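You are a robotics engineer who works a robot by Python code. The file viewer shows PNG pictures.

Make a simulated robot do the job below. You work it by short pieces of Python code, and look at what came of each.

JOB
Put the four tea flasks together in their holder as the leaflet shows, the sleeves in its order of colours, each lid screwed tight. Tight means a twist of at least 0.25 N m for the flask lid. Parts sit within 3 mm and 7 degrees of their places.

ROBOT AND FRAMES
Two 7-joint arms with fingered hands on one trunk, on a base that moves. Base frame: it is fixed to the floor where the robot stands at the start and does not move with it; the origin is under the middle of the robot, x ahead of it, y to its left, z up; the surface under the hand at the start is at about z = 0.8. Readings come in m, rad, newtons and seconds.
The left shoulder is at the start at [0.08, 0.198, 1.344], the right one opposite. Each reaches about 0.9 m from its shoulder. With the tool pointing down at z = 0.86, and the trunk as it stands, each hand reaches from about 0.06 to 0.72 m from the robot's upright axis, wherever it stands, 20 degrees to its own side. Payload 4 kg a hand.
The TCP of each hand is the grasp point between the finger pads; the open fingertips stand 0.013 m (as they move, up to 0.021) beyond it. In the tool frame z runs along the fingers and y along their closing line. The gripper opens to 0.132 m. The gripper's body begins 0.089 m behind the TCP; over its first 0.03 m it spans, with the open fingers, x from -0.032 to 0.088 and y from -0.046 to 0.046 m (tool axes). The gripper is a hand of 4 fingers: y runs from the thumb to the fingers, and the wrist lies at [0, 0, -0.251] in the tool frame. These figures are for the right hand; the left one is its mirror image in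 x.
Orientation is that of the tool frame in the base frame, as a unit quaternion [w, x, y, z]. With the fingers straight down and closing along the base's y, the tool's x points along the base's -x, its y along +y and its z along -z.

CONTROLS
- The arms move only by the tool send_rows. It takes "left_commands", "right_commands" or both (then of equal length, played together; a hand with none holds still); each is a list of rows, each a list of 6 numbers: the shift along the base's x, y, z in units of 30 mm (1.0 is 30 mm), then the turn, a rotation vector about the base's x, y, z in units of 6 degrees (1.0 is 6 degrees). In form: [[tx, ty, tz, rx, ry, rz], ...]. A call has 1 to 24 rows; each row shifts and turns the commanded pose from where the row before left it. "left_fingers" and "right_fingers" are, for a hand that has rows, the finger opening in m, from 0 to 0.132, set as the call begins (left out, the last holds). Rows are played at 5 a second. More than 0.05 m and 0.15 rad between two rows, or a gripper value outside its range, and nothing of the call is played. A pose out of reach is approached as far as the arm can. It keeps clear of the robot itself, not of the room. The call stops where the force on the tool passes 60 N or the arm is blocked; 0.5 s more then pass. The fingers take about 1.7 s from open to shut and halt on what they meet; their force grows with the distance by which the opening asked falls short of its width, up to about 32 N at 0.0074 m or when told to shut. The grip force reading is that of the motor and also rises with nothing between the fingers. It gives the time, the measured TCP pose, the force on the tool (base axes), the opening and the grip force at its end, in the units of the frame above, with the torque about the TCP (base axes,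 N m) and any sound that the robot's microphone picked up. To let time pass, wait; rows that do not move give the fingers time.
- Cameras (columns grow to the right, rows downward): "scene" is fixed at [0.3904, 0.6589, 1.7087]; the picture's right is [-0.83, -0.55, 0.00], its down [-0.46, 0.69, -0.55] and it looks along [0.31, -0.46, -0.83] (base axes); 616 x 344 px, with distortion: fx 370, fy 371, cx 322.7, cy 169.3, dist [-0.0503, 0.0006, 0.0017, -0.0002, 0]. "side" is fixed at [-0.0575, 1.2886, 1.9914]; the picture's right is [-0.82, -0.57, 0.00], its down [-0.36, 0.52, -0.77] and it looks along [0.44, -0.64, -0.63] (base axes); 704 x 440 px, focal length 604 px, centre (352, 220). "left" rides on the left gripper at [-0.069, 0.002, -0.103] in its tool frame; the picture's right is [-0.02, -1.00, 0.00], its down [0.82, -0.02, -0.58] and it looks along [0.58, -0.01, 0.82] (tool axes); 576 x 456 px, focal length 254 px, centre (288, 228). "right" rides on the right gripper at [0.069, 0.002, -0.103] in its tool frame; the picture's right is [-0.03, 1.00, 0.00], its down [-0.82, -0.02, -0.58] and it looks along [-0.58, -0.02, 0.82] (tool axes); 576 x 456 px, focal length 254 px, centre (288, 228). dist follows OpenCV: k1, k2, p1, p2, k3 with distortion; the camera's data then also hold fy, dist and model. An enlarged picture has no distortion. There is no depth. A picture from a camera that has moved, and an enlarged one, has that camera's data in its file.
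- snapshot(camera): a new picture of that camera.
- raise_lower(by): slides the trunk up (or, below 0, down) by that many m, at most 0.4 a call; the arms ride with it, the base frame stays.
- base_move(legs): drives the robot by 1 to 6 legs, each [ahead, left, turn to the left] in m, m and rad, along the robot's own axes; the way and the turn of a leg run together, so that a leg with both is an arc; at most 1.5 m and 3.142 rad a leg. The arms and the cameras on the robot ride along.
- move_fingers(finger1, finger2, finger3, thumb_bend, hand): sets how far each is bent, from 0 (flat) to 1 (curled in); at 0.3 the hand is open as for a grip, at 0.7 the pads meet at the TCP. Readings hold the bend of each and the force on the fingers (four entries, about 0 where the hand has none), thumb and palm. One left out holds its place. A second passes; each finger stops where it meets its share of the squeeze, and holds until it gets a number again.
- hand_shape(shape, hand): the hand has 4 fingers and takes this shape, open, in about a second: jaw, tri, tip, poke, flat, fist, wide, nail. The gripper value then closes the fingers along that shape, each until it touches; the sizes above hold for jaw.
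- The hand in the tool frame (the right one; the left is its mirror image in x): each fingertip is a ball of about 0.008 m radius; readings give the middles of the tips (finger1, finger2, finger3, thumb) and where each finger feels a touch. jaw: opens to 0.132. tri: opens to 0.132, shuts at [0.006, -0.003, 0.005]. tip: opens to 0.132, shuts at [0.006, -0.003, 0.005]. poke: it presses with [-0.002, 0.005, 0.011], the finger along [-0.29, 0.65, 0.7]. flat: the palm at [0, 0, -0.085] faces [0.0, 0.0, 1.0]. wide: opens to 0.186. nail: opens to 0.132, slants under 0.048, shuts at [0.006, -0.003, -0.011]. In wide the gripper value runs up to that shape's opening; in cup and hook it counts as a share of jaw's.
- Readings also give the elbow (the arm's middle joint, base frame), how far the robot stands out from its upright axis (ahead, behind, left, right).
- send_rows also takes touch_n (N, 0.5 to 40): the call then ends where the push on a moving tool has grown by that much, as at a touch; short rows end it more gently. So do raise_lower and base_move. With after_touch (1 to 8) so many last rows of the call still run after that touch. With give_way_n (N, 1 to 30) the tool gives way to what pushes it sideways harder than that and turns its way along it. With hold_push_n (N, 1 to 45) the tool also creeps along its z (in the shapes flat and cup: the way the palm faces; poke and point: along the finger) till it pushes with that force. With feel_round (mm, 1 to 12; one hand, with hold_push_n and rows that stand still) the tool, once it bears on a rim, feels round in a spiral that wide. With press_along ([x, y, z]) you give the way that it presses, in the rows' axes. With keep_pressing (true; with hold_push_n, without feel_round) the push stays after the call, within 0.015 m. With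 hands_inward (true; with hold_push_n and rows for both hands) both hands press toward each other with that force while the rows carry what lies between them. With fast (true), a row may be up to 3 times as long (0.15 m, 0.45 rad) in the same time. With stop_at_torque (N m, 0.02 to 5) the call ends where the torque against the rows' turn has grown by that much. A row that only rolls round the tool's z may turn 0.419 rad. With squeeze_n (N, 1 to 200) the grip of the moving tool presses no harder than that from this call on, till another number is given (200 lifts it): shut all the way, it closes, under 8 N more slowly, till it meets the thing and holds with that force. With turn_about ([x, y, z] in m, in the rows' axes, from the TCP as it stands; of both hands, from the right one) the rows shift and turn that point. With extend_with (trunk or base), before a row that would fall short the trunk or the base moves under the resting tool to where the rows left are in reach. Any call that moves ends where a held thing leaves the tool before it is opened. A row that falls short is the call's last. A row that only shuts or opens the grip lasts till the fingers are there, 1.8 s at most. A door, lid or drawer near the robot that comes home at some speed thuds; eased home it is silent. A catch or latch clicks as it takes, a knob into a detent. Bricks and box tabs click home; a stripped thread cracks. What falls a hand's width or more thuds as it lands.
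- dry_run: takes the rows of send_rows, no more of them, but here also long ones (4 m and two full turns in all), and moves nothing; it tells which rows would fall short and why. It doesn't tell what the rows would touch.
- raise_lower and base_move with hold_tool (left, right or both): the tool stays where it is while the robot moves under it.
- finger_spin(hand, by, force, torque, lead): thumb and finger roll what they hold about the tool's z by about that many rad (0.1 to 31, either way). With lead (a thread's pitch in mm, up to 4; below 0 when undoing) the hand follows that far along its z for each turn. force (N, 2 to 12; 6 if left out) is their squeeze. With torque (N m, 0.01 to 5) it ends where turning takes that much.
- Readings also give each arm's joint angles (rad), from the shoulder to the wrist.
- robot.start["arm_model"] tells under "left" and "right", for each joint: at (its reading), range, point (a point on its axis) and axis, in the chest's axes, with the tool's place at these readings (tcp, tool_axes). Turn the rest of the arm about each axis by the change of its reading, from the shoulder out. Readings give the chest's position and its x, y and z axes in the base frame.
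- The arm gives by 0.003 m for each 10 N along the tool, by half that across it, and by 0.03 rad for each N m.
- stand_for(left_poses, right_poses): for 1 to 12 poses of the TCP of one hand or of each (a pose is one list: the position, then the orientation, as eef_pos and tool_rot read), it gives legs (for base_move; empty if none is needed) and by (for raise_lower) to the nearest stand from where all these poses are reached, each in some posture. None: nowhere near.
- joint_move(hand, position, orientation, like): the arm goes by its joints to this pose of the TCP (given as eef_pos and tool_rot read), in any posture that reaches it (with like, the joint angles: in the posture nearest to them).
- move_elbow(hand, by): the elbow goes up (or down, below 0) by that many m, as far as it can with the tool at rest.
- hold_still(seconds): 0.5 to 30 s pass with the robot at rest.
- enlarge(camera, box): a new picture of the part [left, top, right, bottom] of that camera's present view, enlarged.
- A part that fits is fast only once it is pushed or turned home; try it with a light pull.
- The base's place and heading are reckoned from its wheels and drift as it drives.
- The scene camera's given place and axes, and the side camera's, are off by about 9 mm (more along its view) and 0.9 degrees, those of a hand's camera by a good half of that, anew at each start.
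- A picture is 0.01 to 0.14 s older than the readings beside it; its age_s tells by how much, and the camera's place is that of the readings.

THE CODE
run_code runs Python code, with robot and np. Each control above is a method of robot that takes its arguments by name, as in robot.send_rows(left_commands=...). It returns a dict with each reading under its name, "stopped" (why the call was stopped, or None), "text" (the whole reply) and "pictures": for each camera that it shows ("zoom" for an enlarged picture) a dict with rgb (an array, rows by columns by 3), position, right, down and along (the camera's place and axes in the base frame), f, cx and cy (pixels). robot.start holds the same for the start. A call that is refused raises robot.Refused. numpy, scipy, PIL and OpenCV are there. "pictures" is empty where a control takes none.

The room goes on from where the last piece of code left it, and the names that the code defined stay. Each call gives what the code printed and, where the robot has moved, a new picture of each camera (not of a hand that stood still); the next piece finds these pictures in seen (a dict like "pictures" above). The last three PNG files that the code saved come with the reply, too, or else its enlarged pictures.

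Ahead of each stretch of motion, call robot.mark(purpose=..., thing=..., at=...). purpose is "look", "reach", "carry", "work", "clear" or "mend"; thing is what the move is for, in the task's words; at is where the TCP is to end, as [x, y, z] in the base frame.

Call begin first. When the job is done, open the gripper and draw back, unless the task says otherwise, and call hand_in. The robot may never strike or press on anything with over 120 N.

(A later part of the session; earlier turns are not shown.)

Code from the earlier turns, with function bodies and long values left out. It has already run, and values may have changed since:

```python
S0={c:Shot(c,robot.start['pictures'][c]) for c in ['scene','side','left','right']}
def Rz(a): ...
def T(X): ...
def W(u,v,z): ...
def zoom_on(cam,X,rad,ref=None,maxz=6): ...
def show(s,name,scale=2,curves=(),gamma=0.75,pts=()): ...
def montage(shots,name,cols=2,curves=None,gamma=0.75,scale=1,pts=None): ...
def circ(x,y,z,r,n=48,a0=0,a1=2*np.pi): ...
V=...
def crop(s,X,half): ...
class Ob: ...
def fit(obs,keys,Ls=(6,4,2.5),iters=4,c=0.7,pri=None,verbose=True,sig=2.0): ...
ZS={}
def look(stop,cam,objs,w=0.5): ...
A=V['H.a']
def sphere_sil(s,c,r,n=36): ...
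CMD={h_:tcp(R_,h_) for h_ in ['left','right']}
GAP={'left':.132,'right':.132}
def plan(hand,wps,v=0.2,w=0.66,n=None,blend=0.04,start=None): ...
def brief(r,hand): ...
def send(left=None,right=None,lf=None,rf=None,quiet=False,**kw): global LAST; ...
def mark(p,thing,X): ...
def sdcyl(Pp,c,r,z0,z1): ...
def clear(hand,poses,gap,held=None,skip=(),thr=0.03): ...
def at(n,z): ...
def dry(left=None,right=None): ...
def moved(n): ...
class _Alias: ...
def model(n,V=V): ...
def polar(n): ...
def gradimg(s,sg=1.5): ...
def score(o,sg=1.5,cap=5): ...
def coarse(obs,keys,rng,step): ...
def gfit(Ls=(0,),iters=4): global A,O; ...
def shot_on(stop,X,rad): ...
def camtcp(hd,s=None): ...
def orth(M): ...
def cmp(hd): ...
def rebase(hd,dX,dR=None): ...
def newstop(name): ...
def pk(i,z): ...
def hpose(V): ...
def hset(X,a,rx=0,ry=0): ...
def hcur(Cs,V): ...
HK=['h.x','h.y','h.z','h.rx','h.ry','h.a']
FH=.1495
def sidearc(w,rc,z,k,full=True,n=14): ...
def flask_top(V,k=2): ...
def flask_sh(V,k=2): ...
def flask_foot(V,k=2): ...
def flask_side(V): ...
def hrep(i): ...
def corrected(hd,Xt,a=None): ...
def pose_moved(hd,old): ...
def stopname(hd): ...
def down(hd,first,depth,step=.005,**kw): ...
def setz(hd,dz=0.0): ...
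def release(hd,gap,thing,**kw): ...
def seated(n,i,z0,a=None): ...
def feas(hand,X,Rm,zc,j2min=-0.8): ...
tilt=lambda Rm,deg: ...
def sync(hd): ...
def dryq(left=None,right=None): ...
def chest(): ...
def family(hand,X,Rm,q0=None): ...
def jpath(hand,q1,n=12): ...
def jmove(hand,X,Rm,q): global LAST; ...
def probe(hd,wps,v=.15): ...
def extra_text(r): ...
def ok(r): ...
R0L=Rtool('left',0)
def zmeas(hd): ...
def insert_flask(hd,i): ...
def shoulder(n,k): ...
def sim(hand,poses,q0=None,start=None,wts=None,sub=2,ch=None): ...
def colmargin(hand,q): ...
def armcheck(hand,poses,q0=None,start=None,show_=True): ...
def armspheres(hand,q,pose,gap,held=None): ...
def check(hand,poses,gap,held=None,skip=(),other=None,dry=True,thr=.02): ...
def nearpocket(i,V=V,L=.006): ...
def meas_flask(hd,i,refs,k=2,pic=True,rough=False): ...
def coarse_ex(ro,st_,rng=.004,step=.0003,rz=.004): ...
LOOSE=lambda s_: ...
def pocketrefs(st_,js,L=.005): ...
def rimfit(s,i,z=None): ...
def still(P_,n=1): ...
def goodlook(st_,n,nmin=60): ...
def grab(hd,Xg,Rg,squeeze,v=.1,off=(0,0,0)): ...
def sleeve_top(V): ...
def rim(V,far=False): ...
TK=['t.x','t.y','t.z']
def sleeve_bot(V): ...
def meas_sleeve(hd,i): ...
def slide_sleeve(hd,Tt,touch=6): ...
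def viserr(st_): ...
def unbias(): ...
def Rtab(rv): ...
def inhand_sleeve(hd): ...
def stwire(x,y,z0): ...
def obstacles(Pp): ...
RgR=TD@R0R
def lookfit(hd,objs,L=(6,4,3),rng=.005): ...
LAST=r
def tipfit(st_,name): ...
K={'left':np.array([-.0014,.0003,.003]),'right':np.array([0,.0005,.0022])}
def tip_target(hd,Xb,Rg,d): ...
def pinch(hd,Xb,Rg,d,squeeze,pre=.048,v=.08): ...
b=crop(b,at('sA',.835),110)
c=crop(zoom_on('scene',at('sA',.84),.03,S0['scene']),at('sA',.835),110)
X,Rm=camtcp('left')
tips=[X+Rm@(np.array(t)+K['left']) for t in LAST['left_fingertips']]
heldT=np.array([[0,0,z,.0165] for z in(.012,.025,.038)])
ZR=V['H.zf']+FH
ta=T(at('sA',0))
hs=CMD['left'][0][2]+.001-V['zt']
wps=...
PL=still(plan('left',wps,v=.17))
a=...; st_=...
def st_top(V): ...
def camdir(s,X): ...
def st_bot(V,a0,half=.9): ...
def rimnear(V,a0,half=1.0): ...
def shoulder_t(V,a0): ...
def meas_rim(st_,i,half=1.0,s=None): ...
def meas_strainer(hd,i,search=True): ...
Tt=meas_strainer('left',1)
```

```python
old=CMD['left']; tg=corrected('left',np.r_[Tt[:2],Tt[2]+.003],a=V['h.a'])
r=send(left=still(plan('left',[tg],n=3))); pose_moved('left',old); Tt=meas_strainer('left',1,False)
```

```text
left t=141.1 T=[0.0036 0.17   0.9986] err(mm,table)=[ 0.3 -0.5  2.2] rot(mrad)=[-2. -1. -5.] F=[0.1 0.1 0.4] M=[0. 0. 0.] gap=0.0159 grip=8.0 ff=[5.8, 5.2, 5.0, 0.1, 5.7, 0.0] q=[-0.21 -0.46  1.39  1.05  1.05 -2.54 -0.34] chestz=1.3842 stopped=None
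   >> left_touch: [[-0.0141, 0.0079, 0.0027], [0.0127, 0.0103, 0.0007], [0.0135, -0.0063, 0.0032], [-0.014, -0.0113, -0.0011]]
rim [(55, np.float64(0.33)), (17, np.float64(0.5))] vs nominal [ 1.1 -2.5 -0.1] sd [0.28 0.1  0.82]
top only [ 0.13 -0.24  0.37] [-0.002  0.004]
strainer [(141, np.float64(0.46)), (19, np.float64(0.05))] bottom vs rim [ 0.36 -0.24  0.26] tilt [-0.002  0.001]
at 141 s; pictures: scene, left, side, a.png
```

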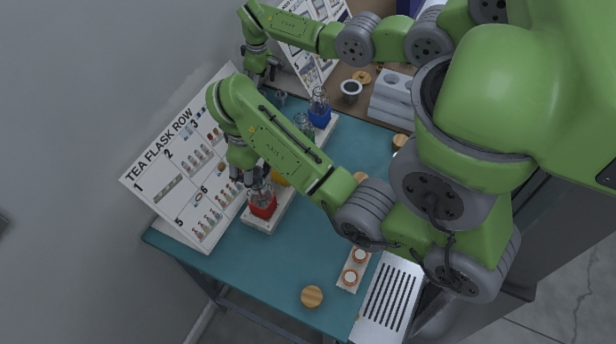

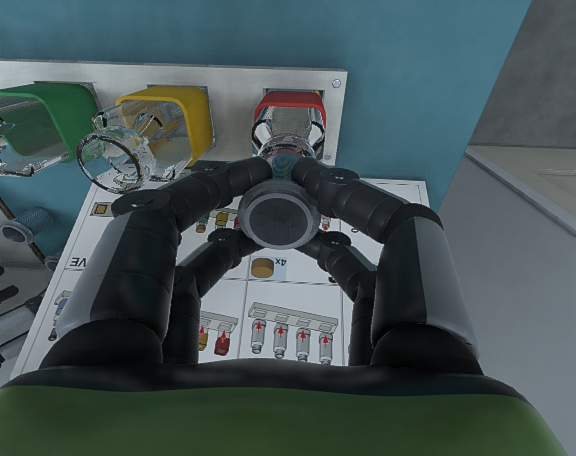

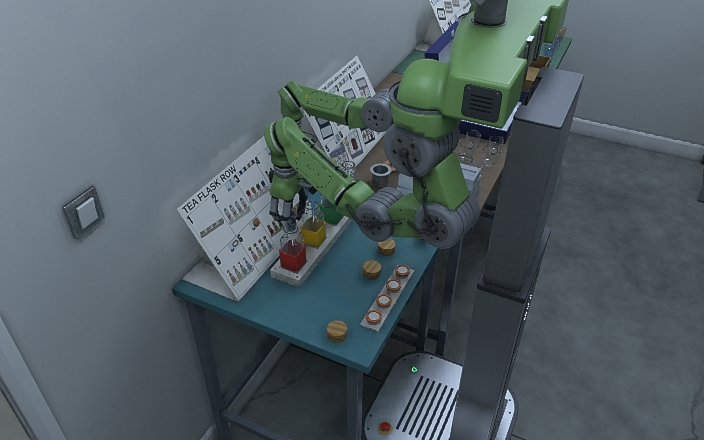

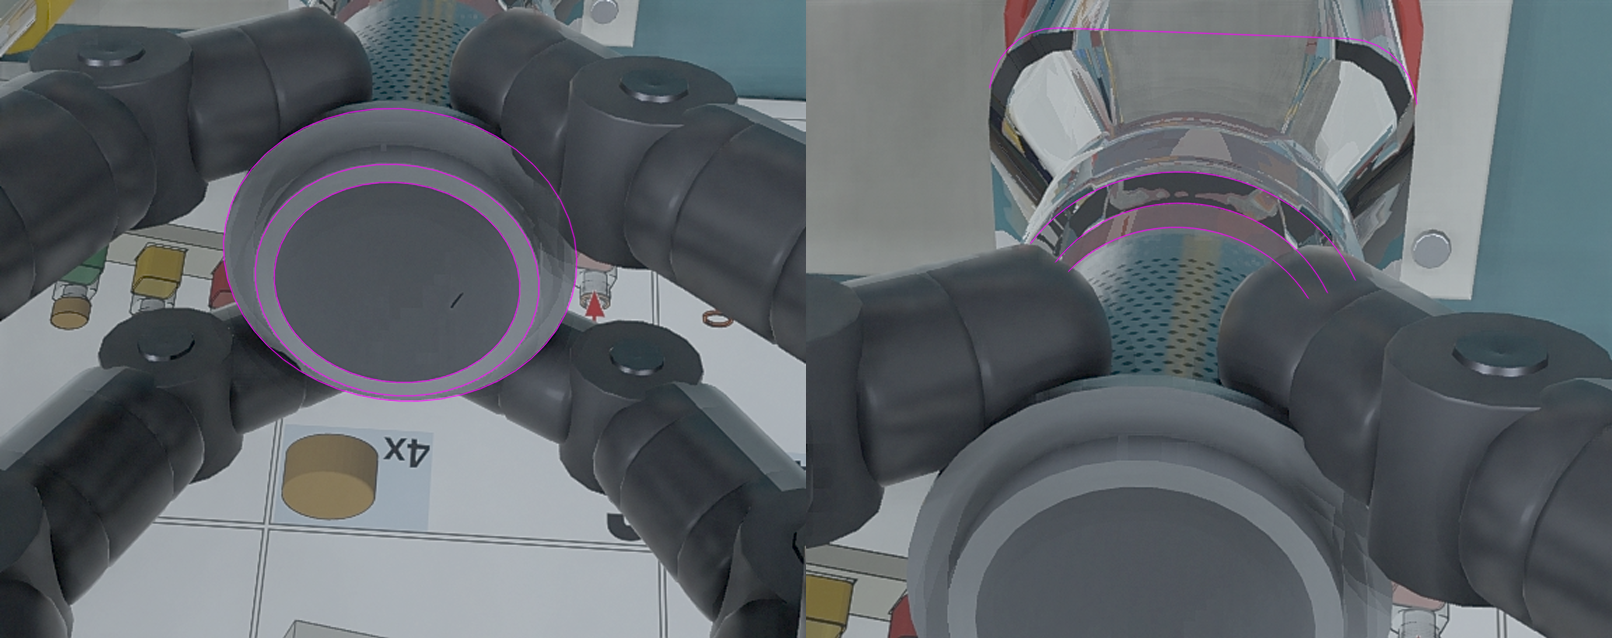

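```python
def sink(hd,Tt,depth,touch,step=.005):
    z0=zmeas(hd); h0=V['h.z']-V['t.z']; e=z0-CMD[hd][0][2]
    tg=corrected(hd,np.r_[Tt[:2],V['h.z']-.0005],a=V['h.a'])
    r=down(hd,tg,h0+depth,step=step,touch_n=touch)
    if r['stopped']: setz(hd,-e)
    print('bottom below rim (mm)',round(-(h0-(z0-zmeas(hd)))*1000,1)); return r
r=sink('left',Tt,.031,2.5)
```

```text
left t=143.2 T=[0.0025 0.1697 0.9733] err(mm,table)=[-0.5 -0.9  8.7] rot(mrad)=[-1.  2. -5.] F=[ 0.2 -0.1  0. ] M=[ 0.03  0.02 -0.03] gap=0.0156 grip=7.9 ff=[6.2, 5.1, 5.4, 0.0, 6.1, 0.0] q=[-0.21 -0.45  1.3   1.09  0.98 -2.45 -0.41] chestz=1.3841 stopped=stopped in row 8 (left hand): the force on the tool changed by as much as was asked; the commanded pose now lies on the row's line, as far along as the tool got
   >> left_touch: [[-0.0135, 0.0081, 0.0026], [0.0132, 0.0107, 0.0012], [0.0137, -0.0055, 0.0032], [-0.0144, -0.0098, 0.0015]] | stopped in row 8 (left hand): the force on the tool changed by as much as was asked; the commanded pose now lies on the row's line, as far along as the tool got
bottom below rim (mm) 24.3
at 143 s; pictures: scene, left, side
```

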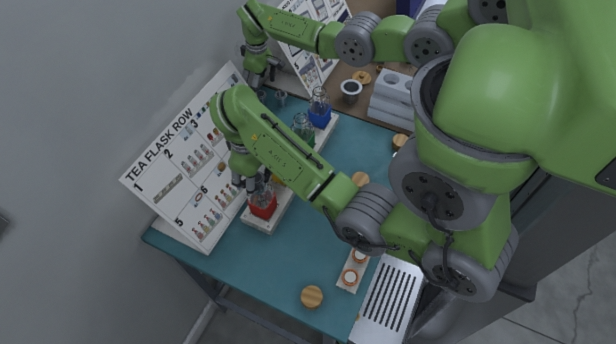

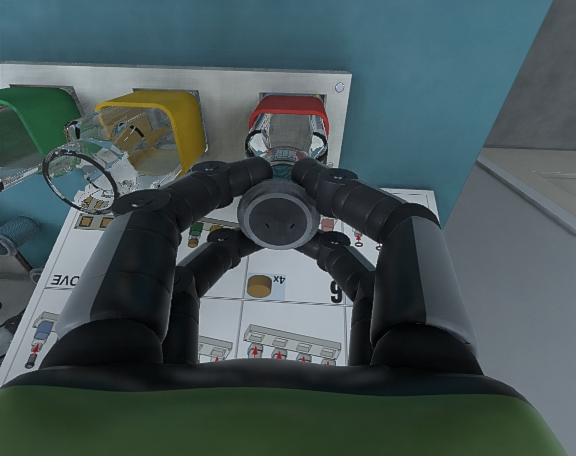

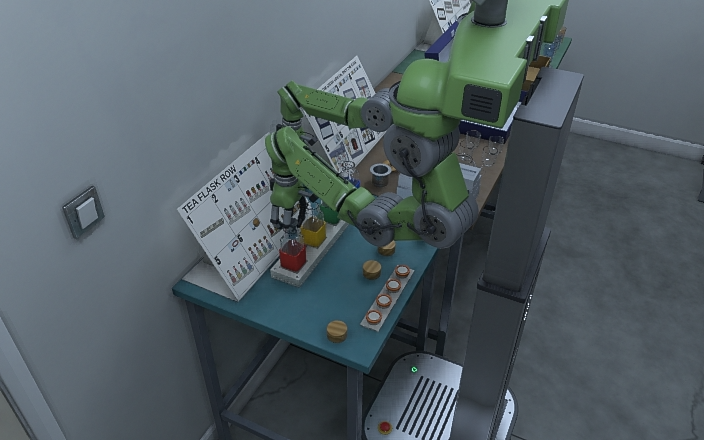

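```python
import inspect
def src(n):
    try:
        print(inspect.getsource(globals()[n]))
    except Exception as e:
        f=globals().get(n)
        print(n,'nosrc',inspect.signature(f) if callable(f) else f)
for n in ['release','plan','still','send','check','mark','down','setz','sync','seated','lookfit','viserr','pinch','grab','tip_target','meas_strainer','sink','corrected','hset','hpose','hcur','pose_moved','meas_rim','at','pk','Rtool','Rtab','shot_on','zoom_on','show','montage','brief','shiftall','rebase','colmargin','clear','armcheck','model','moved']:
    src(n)
print(CMD, GAP)
```

```text
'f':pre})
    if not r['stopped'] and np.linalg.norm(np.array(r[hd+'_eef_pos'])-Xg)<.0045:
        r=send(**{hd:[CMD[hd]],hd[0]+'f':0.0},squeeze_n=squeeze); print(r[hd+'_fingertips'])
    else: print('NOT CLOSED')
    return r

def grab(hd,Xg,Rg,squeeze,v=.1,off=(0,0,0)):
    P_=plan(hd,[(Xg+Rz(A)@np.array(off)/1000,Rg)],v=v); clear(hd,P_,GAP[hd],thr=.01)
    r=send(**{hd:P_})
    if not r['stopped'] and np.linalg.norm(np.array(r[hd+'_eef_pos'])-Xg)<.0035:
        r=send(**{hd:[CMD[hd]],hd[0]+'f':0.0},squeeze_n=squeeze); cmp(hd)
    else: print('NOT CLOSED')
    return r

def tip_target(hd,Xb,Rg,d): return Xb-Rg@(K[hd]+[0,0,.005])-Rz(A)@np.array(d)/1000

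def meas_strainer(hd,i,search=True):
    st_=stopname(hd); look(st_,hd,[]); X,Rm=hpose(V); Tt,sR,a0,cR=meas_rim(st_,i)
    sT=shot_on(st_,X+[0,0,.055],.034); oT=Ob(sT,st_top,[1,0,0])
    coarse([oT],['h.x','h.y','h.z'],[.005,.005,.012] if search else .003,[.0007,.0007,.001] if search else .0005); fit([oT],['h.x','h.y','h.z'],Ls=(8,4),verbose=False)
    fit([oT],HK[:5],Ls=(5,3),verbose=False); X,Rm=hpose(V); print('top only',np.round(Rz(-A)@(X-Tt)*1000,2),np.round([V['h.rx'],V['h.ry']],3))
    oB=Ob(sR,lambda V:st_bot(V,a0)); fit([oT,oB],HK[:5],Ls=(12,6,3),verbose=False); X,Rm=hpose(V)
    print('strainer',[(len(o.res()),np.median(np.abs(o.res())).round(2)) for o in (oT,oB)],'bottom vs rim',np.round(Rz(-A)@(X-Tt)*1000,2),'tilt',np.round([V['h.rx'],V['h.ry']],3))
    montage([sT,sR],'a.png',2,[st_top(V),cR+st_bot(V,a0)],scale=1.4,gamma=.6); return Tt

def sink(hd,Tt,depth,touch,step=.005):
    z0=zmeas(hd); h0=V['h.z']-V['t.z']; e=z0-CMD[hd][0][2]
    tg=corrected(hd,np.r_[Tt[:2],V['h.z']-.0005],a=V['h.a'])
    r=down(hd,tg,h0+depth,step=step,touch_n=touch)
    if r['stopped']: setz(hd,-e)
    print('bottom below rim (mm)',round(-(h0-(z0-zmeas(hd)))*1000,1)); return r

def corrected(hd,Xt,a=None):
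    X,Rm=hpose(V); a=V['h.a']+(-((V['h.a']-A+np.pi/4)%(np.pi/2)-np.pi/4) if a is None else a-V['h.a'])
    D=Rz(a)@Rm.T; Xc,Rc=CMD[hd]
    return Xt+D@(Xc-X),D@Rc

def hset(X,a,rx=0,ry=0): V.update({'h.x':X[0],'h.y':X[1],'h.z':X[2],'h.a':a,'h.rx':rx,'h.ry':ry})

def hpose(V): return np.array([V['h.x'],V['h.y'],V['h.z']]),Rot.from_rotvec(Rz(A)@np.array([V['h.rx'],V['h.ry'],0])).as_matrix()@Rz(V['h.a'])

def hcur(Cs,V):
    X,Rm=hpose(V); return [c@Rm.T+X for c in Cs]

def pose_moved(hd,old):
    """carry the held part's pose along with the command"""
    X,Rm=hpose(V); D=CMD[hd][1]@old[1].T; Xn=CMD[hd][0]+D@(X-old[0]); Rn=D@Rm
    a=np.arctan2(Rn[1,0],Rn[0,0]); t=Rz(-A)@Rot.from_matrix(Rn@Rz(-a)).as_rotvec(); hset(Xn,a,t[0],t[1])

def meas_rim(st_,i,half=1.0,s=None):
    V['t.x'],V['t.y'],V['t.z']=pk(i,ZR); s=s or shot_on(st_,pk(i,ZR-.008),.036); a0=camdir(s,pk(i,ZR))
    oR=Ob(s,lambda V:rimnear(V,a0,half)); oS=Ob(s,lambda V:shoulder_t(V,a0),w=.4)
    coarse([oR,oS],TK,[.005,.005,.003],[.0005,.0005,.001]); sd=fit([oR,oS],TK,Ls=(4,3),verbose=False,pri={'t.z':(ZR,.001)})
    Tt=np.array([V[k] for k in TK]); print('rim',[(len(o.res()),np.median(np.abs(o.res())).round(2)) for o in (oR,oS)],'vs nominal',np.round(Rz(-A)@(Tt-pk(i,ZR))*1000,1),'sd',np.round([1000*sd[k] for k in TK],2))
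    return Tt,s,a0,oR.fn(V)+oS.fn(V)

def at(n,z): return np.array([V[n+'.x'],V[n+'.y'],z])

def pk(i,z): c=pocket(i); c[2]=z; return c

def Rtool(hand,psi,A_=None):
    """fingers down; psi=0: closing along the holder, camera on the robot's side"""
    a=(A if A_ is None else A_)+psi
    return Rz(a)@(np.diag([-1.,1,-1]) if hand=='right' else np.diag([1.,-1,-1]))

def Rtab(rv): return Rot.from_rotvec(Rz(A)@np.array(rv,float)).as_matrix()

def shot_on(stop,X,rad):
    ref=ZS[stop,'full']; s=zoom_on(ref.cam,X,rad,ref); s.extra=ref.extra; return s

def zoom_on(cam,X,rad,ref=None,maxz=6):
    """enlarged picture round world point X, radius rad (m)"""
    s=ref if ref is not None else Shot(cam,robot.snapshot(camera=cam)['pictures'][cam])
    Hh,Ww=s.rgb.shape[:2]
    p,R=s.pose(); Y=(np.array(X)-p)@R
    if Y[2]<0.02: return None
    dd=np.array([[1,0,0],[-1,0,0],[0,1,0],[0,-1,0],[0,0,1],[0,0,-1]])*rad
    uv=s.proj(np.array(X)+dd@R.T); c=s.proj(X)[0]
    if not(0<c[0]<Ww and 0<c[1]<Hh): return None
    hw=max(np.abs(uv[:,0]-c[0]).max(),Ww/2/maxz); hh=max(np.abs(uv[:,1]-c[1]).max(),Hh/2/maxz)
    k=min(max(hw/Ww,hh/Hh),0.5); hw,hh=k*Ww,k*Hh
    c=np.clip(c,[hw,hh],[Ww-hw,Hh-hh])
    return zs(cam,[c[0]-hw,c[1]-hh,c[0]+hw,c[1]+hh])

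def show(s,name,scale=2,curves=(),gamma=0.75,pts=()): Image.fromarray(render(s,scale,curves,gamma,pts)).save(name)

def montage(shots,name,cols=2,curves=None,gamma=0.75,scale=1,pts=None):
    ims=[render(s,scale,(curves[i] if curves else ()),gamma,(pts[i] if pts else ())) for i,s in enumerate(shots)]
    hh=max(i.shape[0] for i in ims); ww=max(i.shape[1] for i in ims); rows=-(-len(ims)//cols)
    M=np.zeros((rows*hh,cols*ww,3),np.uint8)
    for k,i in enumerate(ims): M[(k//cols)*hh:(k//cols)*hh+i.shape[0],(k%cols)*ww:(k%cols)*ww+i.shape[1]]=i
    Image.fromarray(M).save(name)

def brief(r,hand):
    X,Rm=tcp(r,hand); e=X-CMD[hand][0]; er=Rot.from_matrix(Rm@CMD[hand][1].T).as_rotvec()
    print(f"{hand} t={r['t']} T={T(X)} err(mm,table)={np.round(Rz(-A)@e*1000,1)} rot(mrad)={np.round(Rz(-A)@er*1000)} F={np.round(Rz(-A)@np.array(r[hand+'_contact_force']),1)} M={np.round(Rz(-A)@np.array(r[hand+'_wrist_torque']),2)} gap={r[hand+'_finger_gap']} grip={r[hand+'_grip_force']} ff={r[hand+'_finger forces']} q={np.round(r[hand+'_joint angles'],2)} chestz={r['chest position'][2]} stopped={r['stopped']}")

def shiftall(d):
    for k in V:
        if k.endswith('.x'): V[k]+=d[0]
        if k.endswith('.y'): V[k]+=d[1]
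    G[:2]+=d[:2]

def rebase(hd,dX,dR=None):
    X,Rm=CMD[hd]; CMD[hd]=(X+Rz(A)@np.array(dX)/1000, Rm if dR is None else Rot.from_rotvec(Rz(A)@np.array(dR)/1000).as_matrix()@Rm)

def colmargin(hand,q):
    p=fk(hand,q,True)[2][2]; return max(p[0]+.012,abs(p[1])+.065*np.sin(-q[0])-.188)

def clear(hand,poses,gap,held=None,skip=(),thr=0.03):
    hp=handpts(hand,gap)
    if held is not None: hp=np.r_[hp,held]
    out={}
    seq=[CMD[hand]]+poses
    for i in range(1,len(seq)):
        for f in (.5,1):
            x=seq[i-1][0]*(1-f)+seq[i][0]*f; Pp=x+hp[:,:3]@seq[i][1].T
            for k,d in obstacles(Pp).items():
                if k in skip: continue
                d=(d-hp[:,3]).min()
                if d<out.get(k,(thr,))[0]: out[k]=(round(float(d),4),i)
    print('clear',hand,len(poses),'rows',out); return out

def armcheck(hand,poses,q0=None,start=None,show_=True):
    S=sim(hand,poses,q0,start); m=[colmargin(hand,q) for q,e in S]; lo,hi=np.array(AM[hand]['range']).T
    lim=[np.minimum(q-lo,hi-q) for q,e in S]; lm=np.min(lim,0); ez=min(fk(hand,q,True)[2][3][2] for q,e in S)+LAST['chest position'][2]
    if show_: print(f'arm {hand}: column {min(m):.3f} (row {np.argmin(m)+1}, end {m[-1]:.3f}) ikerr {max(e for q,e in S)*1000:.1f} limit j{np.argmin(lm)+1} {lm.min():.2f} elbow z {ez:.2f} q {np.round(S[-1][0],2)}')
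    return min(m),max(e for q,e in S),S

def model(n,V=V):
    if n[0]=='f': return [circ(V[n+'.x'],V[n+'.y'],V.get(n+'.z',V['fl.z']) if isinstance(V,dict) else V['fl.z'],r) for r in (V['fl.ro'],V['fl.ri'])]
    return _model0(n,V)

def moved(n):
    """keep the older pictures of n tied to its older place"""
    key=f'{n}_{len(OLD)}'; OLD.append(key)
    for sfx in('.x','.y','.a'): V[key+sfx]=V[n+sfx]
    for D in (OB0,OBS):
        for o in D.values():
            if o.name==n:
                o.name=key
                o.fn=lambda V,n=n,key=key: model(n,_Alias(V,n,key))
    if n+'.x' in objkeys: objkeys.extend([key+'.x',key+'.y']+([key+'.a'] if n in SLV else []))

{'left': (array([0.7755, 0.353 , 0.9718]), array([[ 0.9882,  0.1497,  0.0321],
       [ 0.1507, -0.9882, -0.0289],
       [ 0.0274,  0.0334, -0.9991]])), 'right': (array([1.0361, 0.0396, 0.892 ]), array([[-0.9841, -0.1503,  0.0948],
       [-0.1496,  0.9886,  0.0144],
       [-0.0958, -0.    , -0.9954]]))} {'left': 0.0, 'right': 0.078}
at 143 s; pictures: none, as the robot has not moved
```

```python
a=robot.snapshot(camera='left')['pictures']['left']; b=robot.snapshot(camera='scene')['pictures']['scene']; c=robot.snapshot(camera='right')['pictures']['right']
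from PIL import Image
M=np.zeros((456+688,1232,3),np.uint8)
M[:456,:576]=a['rgb']; M[:456,600:1176]=c['rgb']; M[456:,:]=np.array(Image.fromarray(b['rgb']).resize((1232,688),Image.LANCZOS))
Image.fromarray(M).save('a.png')
brief(LAST,'left'); brief(LAST,'right')
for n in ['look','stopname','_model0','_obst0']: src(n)
print(heldT)
```

```text
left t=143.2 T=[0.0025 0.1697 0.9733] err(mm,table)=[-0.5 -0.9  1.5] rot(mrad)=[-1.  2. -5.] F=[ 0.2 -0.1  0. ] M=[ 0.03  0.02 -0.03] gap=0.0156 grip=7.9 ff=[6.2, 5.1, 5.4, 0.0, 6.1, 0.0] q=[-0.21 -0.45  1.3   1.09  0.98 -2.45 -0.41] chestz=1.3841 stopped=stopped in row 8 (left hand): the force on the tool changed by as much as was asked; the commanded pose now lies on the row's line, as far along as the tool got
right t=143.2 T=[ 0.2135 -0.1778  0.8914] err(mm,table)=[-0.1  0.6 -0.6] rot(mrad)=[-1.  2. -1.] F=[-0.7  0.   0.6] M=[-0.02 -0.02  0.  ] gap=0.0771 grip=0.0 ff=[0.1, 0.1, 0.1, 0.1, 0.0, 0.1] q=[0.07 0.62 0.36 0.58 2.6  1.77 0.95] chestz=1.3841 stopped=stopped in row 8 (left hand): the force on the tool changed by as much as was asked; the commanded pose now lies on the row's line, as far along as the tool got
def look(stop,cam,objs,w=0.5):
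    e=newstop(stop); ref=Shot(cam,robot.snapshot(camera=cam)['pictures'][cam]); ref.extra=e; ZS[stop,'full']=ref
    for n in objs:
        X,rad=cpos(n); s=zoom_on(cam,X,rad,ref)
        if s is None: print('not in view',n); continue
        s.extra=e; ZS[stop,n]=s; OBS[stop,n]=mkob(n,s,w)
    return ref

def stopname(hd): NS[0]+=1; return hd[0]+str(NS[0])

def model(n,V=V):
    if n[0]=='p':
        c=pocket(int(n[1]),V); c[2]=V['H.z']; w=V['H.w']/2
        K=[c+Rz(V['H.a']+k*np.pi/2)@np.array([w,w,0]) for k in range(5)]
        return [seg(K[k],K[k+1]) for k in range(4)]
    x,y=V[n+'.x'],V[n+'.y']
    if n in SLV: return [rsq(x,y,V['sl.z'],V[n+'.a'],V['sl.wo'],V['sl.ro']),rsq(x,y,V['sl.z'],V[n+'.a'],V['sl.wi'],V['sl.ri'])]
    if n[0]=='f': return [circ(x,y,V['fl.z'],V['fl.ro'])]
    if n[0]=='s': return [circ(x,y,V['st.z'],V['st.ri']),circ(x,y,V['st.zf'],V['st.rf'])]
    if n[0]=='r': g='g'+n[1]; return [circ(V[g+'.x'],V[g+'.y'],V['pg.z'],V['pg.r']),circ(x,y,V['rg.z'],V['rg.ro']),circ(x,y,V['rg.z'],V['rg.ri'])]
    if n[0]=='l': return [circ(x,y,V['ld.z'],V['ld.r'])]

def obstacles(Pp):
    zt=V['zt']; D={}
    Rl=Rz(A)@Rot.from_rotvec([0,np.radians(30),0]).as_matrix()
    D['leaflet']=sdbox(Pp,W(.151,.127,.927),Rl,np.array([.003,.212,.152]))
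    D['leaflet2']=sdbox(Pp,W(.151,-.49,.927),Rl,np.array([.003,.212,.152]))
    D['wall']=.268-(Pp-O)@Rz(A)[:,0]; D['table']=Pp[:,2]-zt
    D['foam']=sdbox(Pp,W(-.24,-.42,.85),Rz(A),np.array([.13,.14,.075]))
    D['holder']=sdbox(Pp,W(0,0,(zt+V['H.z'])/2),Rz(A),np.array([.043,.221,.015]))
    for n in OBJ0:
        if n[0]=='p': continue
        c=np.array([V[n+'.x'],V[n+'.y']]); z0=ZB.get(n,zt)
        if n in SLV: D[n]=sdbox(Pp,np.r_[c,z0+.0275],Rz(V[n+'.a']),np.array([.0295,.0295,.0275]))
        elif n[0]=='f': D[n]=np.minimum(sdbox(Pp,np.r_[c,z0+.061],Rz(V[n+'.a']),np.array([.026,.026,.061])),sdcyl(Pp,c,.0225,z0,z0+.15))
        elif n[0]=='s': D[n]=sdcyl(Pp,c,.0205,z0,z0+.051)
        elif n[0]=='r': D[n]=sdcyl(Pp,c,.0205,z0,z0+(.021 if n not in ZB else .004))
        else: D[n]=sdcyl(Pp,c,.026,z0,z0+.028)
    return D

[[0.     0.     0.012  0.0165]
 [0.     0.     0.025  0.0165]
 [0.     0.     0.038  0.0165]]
at 143 s; pictures: a.png
```

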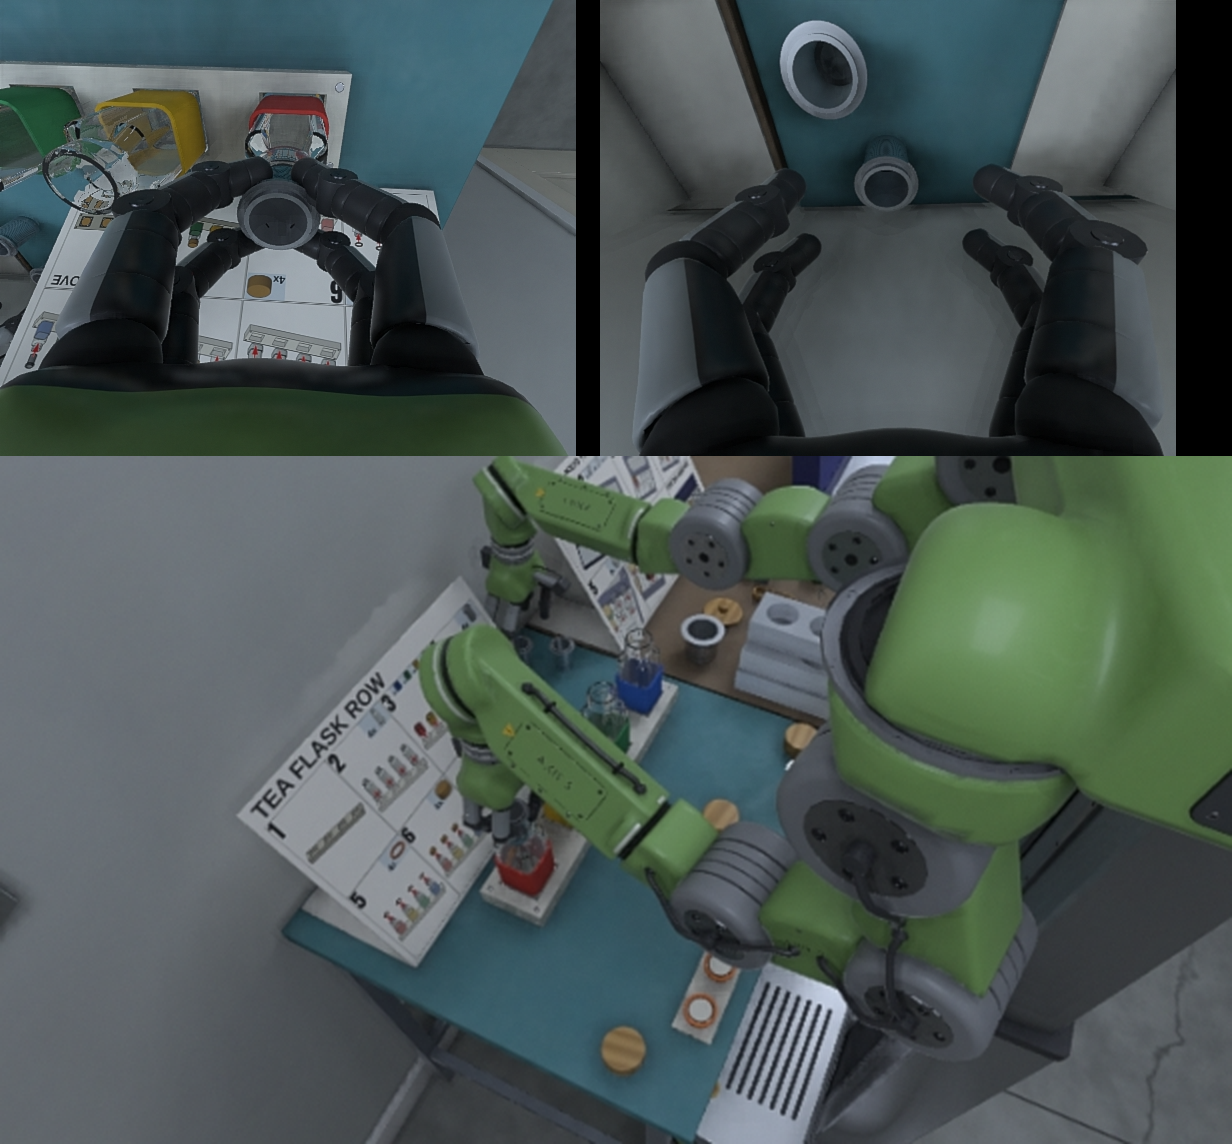

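```python
r=release('left',0.052,'strainer'); brief(r,'left')
st_=stopname('left'); look(st_,'left',[]); s1=shot_on(st_,pk(1,ZR-.005),.04)
s2=zoom_on('side',pk(1,ZR-.02),.06); s3=zoom_on('scene',pk(1,ZR-.02),.06)
hset(pk(1,ZR-.0452),A)
montage([s1,s2,s3],'a.png',3,[st_top(V),[],[]],scale=1.1,gamma=.6)
```

```text
left t=144.7 T=[0.0021 0.1696 0.9734] err(mm,table)=[-0.9 -1.   1.6] rot(mrad)=[-3.  2. -7.] F=[ 0.5 -0.5 -0.9] M=[ 0.02  0.01 -0.03] gap=0.0516 grip=0.0 ff=[0.0, 0.1, 0.0, 0.1, 0.0, 0.1] q=[-0.21 -0.45  1.3   1.09  0.98 -2.45 -0.41] chestz=1.3842 stopped=None
at 145 s; pictures: scene, left, side
```

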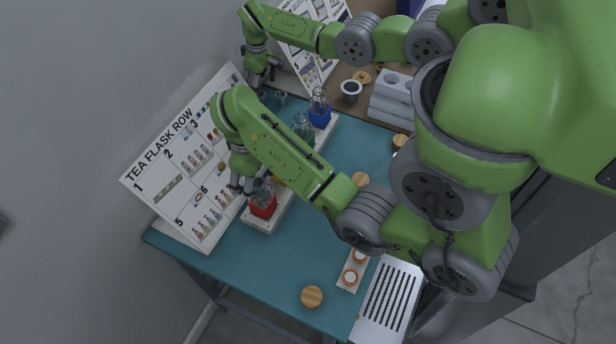

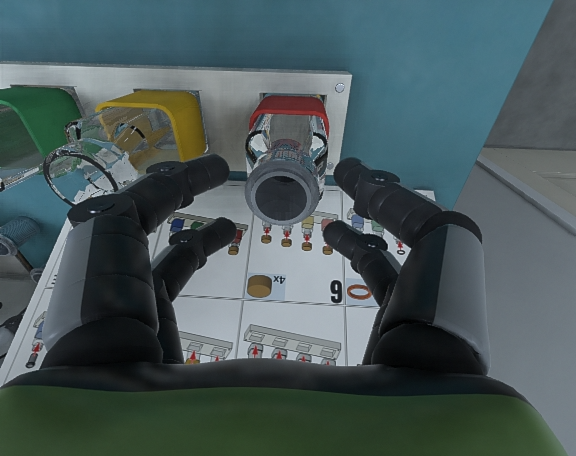

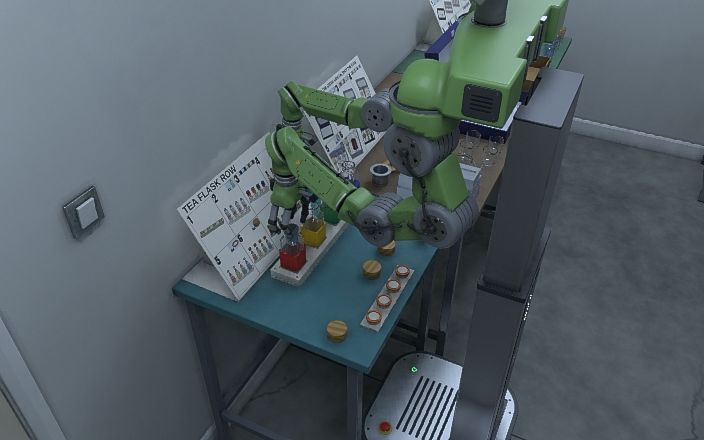

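```python
X0=pk(1,ZR-.0452); hset(X0,A)
Tt,sR,a0,cR=meas_rim(st_,1)
oT=Ob(s1,st_top,[1,0,0]); coarse([oT],['h.x','h.y','h.z'],[.005,.005,.008],[.0007,.0007,.001]); fit([oT],['h.x','h.y','h.z'],Ls=(8,4,3))
print(np.round(Rz(-A)@(hpose(V)[0]-X0)*1000,1), np.round(Rz(-A)@(hpose(V)[0]-Tt)*1000,1))
montage([s1,s2,s3],'b.png',3,[st_top(V),[],[]],scale=1.1,gamma=.6)
```

```text
rim [(40, np.float64(0.12)), (15, np.float64(0.81))] vs nominal [ 3.4 -3.  -0. ] sd [0.35 0.09 0.8 ]
n 145 med 0.57 h.x=0.7715(0.2) h.y=0.3511(0.1) h.z=0.9104(0.3)
[-1.2 -2.4  1.9] [ -4.5   0.5 -43.3]
at 145 s; pictures: none, as the robot has not moved
```

```python
import os; print(os.getcwd(), Image.open('b.png').size)
montage([s1,s2,s3],'c.png',2,[st_top(V),[],[]],scale=1.0,gamma=.6)
```

```text
/workdir/runs/start0 (2322, 502)
at 145 s; pictures: c.png
```

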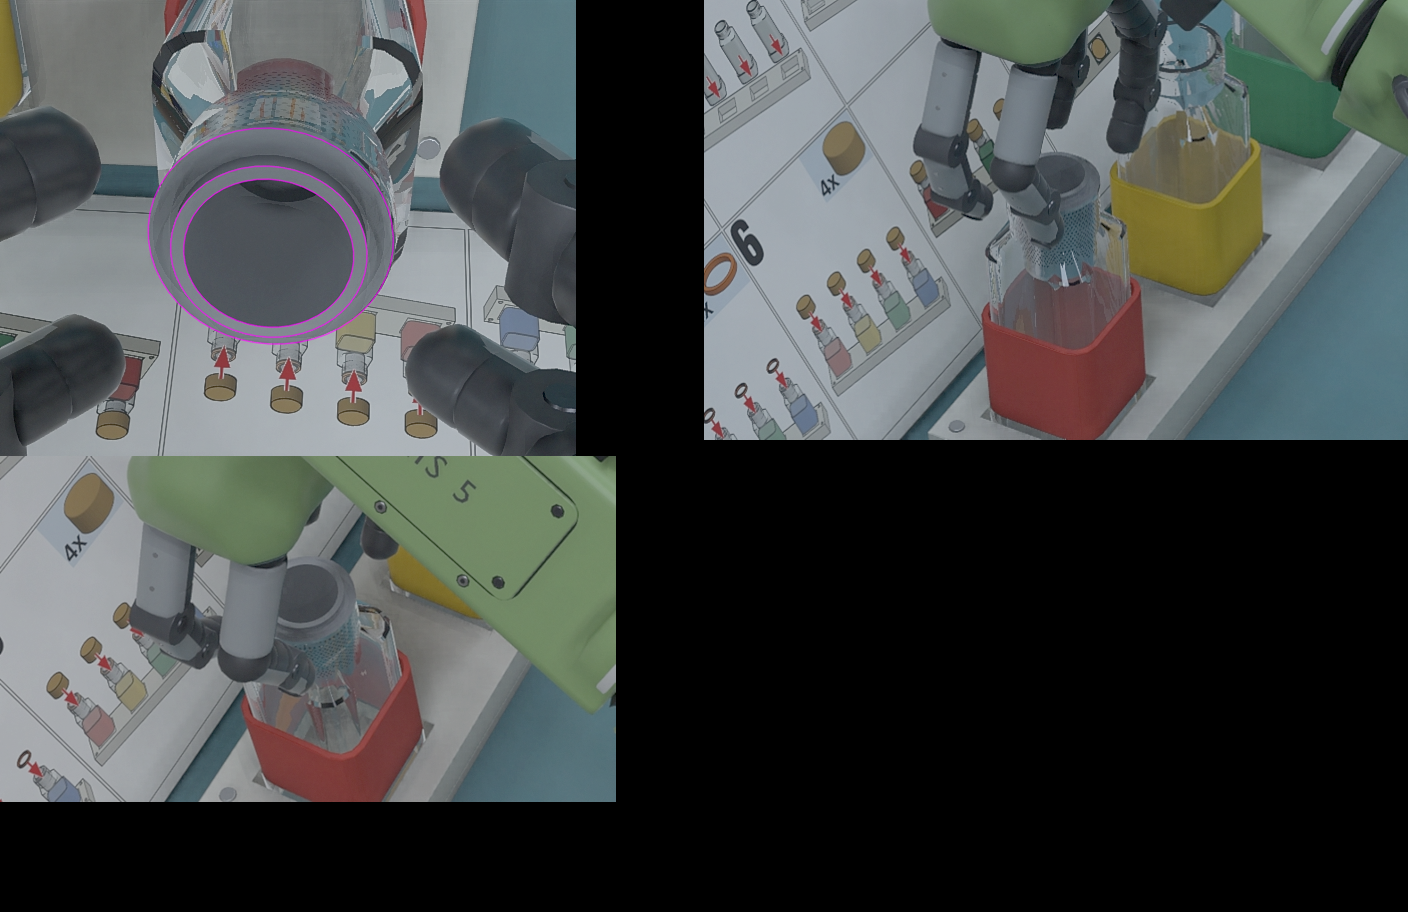

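```python
seated('sA',1,ZR-.0452)
st_=lookfit('right',['sC','sD']); dR=viserr(st_)
ZG=V['zt']+.0362
XgR=tip_target('right',at('sD',ZG),RgR,dR); print(T(XgR))
PL=plan('left',[(CMD['left'][0]+[0,0,.04],R0L,.02),(W(-.15,.242,.95),R0L)],v=.2)
PR=plan('right',[(XgR,RgR)],n=len(PL)-1); PR=still(PR)
print(check('right',PR,.05,other=PL), check('left',PL,.05,other=PR,dry=False))
montage([ZS[st_,'sC'],ZS[st_,'sD']],'a.png',2,[model('sC'),model('sD')],scale=1.2,gamma=.6)
```

```text
r43 {'sC': (98, 0.07), 'sD': (96, 0.06)} extra(table) [-2.9  2.4  1.6] [ 0.1 -0.  -0.1]
   seen err [-4.1  1.8  1.2]
[ 0.222  -0.1806  0.8385]
clear right 7 rows {'wall': (0.0068, 7), 'sD': (0.005, 7), 'sC': (0.0159, 6), 'table': (0.0195, 6)}
arm right: column 0.192 (row 1, end 0.225) ikerr 0.2 limit j5 0.11 elbow z 1.19 q [ 0.07  0.94 -0.02  0.36  2.75  1.4   1.1 ]
arm left: column 0.021 (row 7, end 0.021) ikerr 0.2 limit j2 0.12 elbow z 1.14 q [-0.06 -1.03  1.22  1.7   0.93 -2.42 -0.58]
   arm-arm 0.225 (row 1)
dry: every row is in reach
clear left 7 rows {'f1': (0.0094, 1), 'sA': (0.0083, 1)}
arm left: column 0.021 (row 7, end 0.021) ikerr 0.2 limit j2 0.12 elbow z 1.14 q [-0.06 -1.03  1.22  1.7   0.93 -2.42 -0.58]
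arm right: column 0.192 (row 1, end 0.225) ikerr 0.2 limit j5 0.11 elbow z 1.19 q [ 0.07  0.94 -0.02  0.36  2.75  1.4   1.1 ]
   arm-arm 0.225 (row 1)
True True
at 145 s; pictures: scene, side, a.png
```

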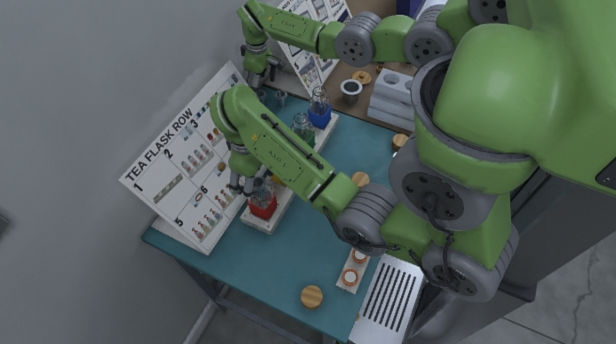

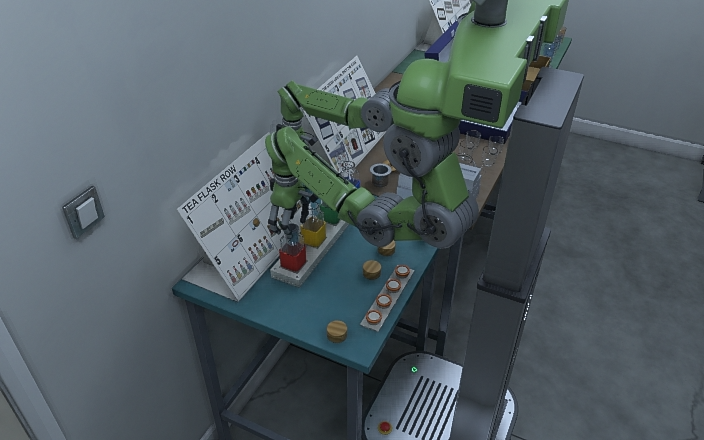

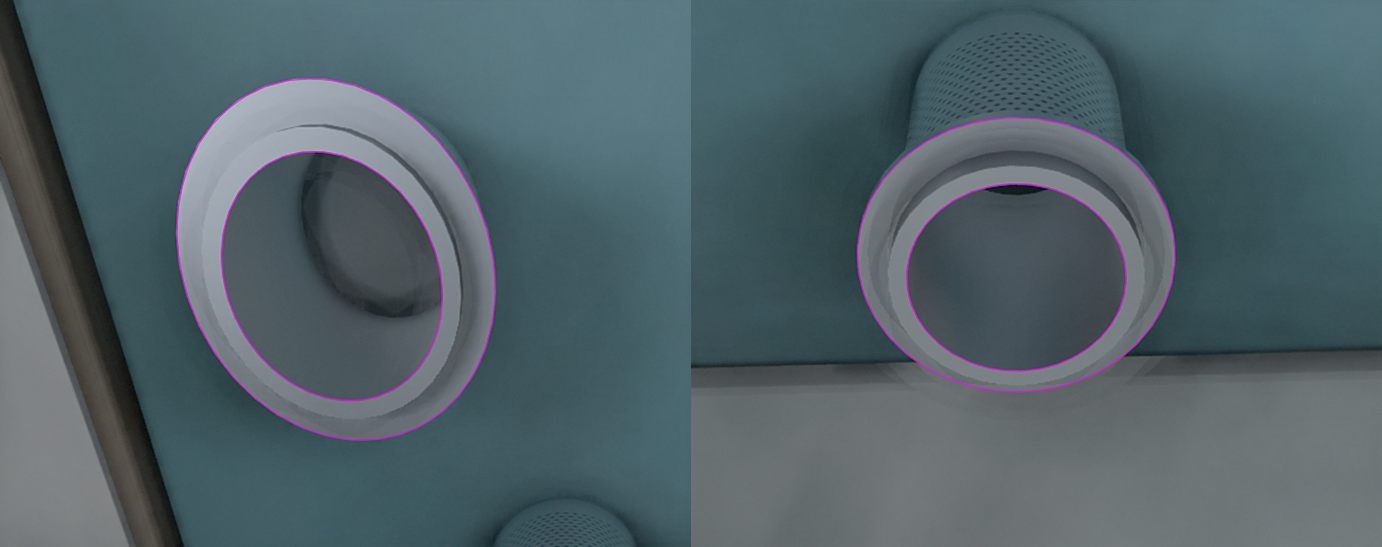

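```python
mark('reach','strainer',XgR)
r=send(left=PL,right=PR,lf=.046,rf=.054)
if not r['stopped']:
    st_=lookfit('right',['sD']); d2=viserr(st_)
    Xt=tip_target('right',at('sD',ZG),RgR,d2); print('remaining',np.round(Rz(-A)@(Xt-CMD['right'][0])*1000,1))
    show(ZS[st_,'full'],'a.png',1.5,model('sD'))
```

```text
left t=146.5 T=[-0.1506  0.2432  0.9505] err(mm,table)=[-0.6  1.2  0.5] rot(mrad)=[-4. -2. -5.] F=[-0.3  0.5  0.1] M=[ 0.02 -0.01  0.  ] gap=0.046 grip=0.0 ff=[0.1, 0.1, 0.0, 0.0, 0.0, 0.1] q=[-0.06 -1.06  1.25  1.7   0.93 -2.42 -0.59] chestz=1.3828 stopped=None
right t=146.5 T=[ 0.221  -0.1815  0.8377] err(mm,table)=[-1.  -0.8 -0.8] rot(mrad)=[-1.  2. -1.] F=[0.  0.1 0. ] M=[ 0.02 -0.02  0.03] gap=0.053 grip=0.0 ff=[0.1, 0.1, 0.0, 0.0, 0.0, 0.0] q=[0.07 0.88 0.06 0.35 2.74 1.43 1.09] chestz=1.3828 stopped=None
r44 {'sD': (98, 0.07)} extra(table) [-2.4  1.8  1.5] [0. 0. 0.]
   seen err [-5.1  1.4  0.4]
remaining [1.  0.4 0.8]
at 146 s; pictures: scene, right, left, side, a.png
```

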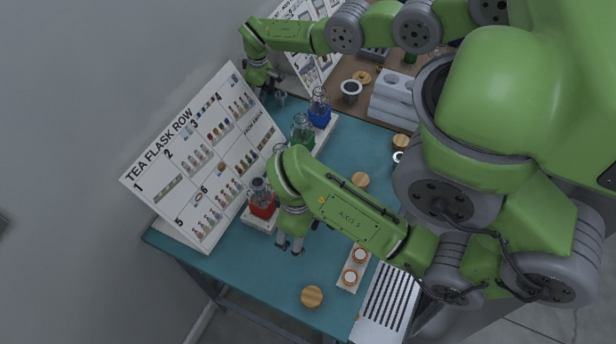

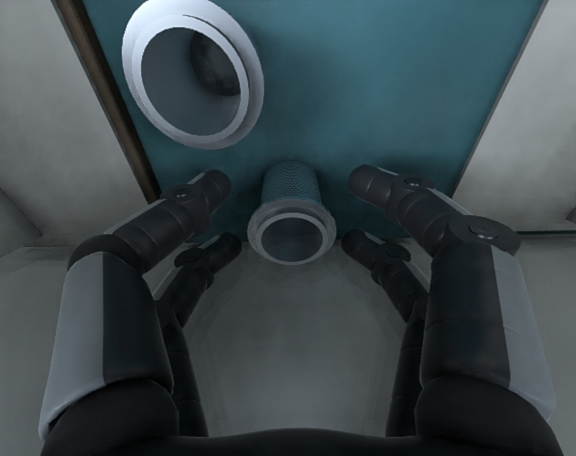

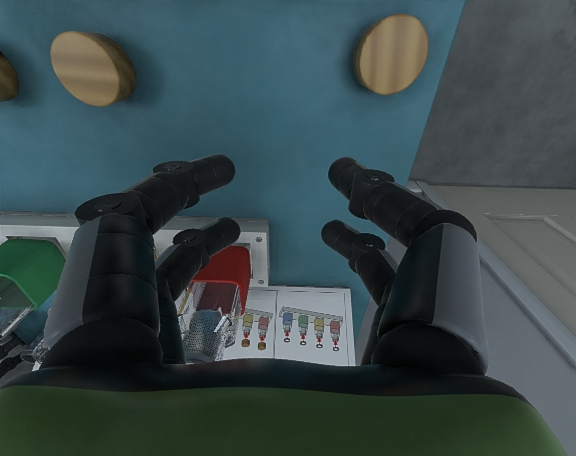

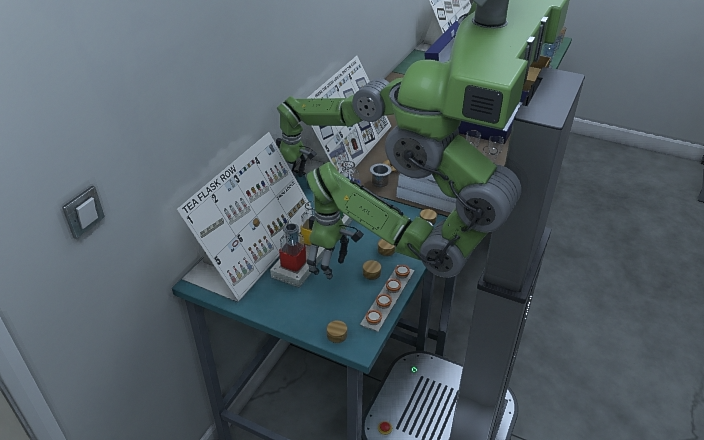

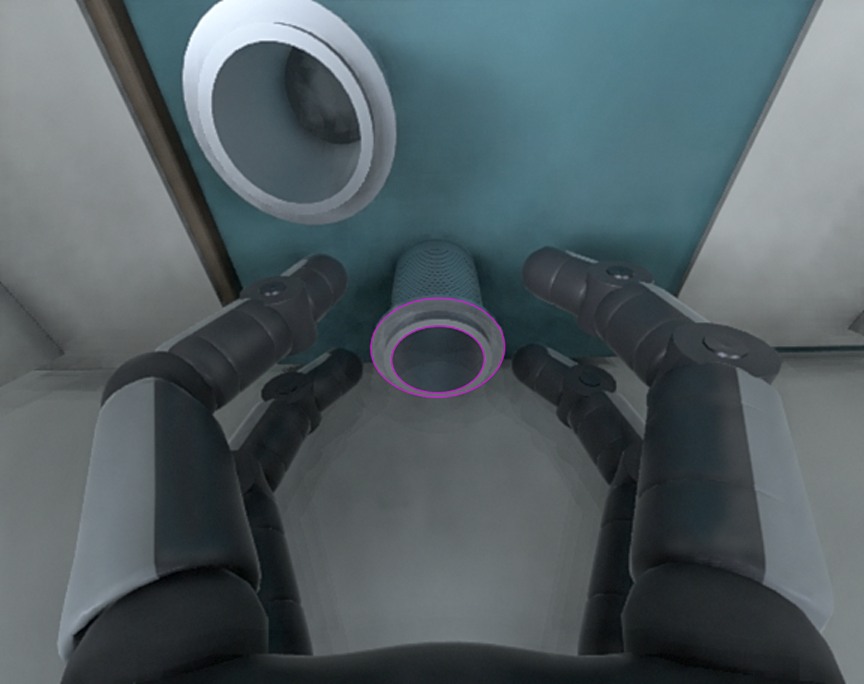

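```python
r=send(right=[(CMD['right'][0]+Rz(A)@np.array([.0007,.0003,0]),RgR)],rf=0.0,squeeze_n=8); print(r['right_fingertips'])
st_=stopname('right'); look(st_,'right',[]); hset(at('sD',V['zt']),A)
sT=shot_on(st_,at('sD',V['zt']+.04),.04); oT=Ob(sT,st_top,[1,0,0]); coarse([oT],['h.x','h.y','h.z'],[.005,.005,.005],[.0007,.0007,.001]); fit([oT],['h.x','h.y','h.z'],Ls=(8,4),verbose=False); fit([oT],HK[:5],Ls=(5,3))
print(np.round(Rz(-A)@(hpose(V)[0]-at('sD',V['zt']))*1000,1), np.round(Rz(-A)@(hpose(V)[0]-CMD['right'][0])*1000,1))
show(sT,'a.png',1.5,st_top(V),gamma=.6)
```

```text
right t=149.1 T=[ 0.2208 -0.1799  0.8396] err(mm,table)=[-1.8  0.4  1.1] rot(mrad)=[-1.  2. -1.] F=[-0.2 -0.2  0.7] M=[0. 0. 0.] gap=0.0042 grip=5.2 ff=[5.7, 6.1, 6.3, 0.0, 6.6, 0.1] q=[0.07 0.88 0.06 0.35 2.74 1.43 1.09] chestz=1.3828 stopped=None
   >> right_touch: [[0.0145, 0.0079, 0.0063], [-0.0135, 0.0101, 0.0044], [-0.0137, -0.0069, 0.0048], [0.0138, -0.0066, 0.0036]]
[[0.0177, 0.012, 0.0051], [-0.0176, 0.0118, 0.005], [-0.0182, -0.0102, 0.0047], [0.0193, -0.0089, 0.0046]]
n 143 med 0.37 h.x=1.0471(0.5) h.y=0.0386(0.3) h.z=0.7971(0.3) h.rx=-0.0438(6.4) h.ry=-0.0164(6.3)
[ 5.7 -2.7  0.9] [  1.6  -0.7 -41.3]
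at 149 s; pictures: scene, right, side, a.png
```

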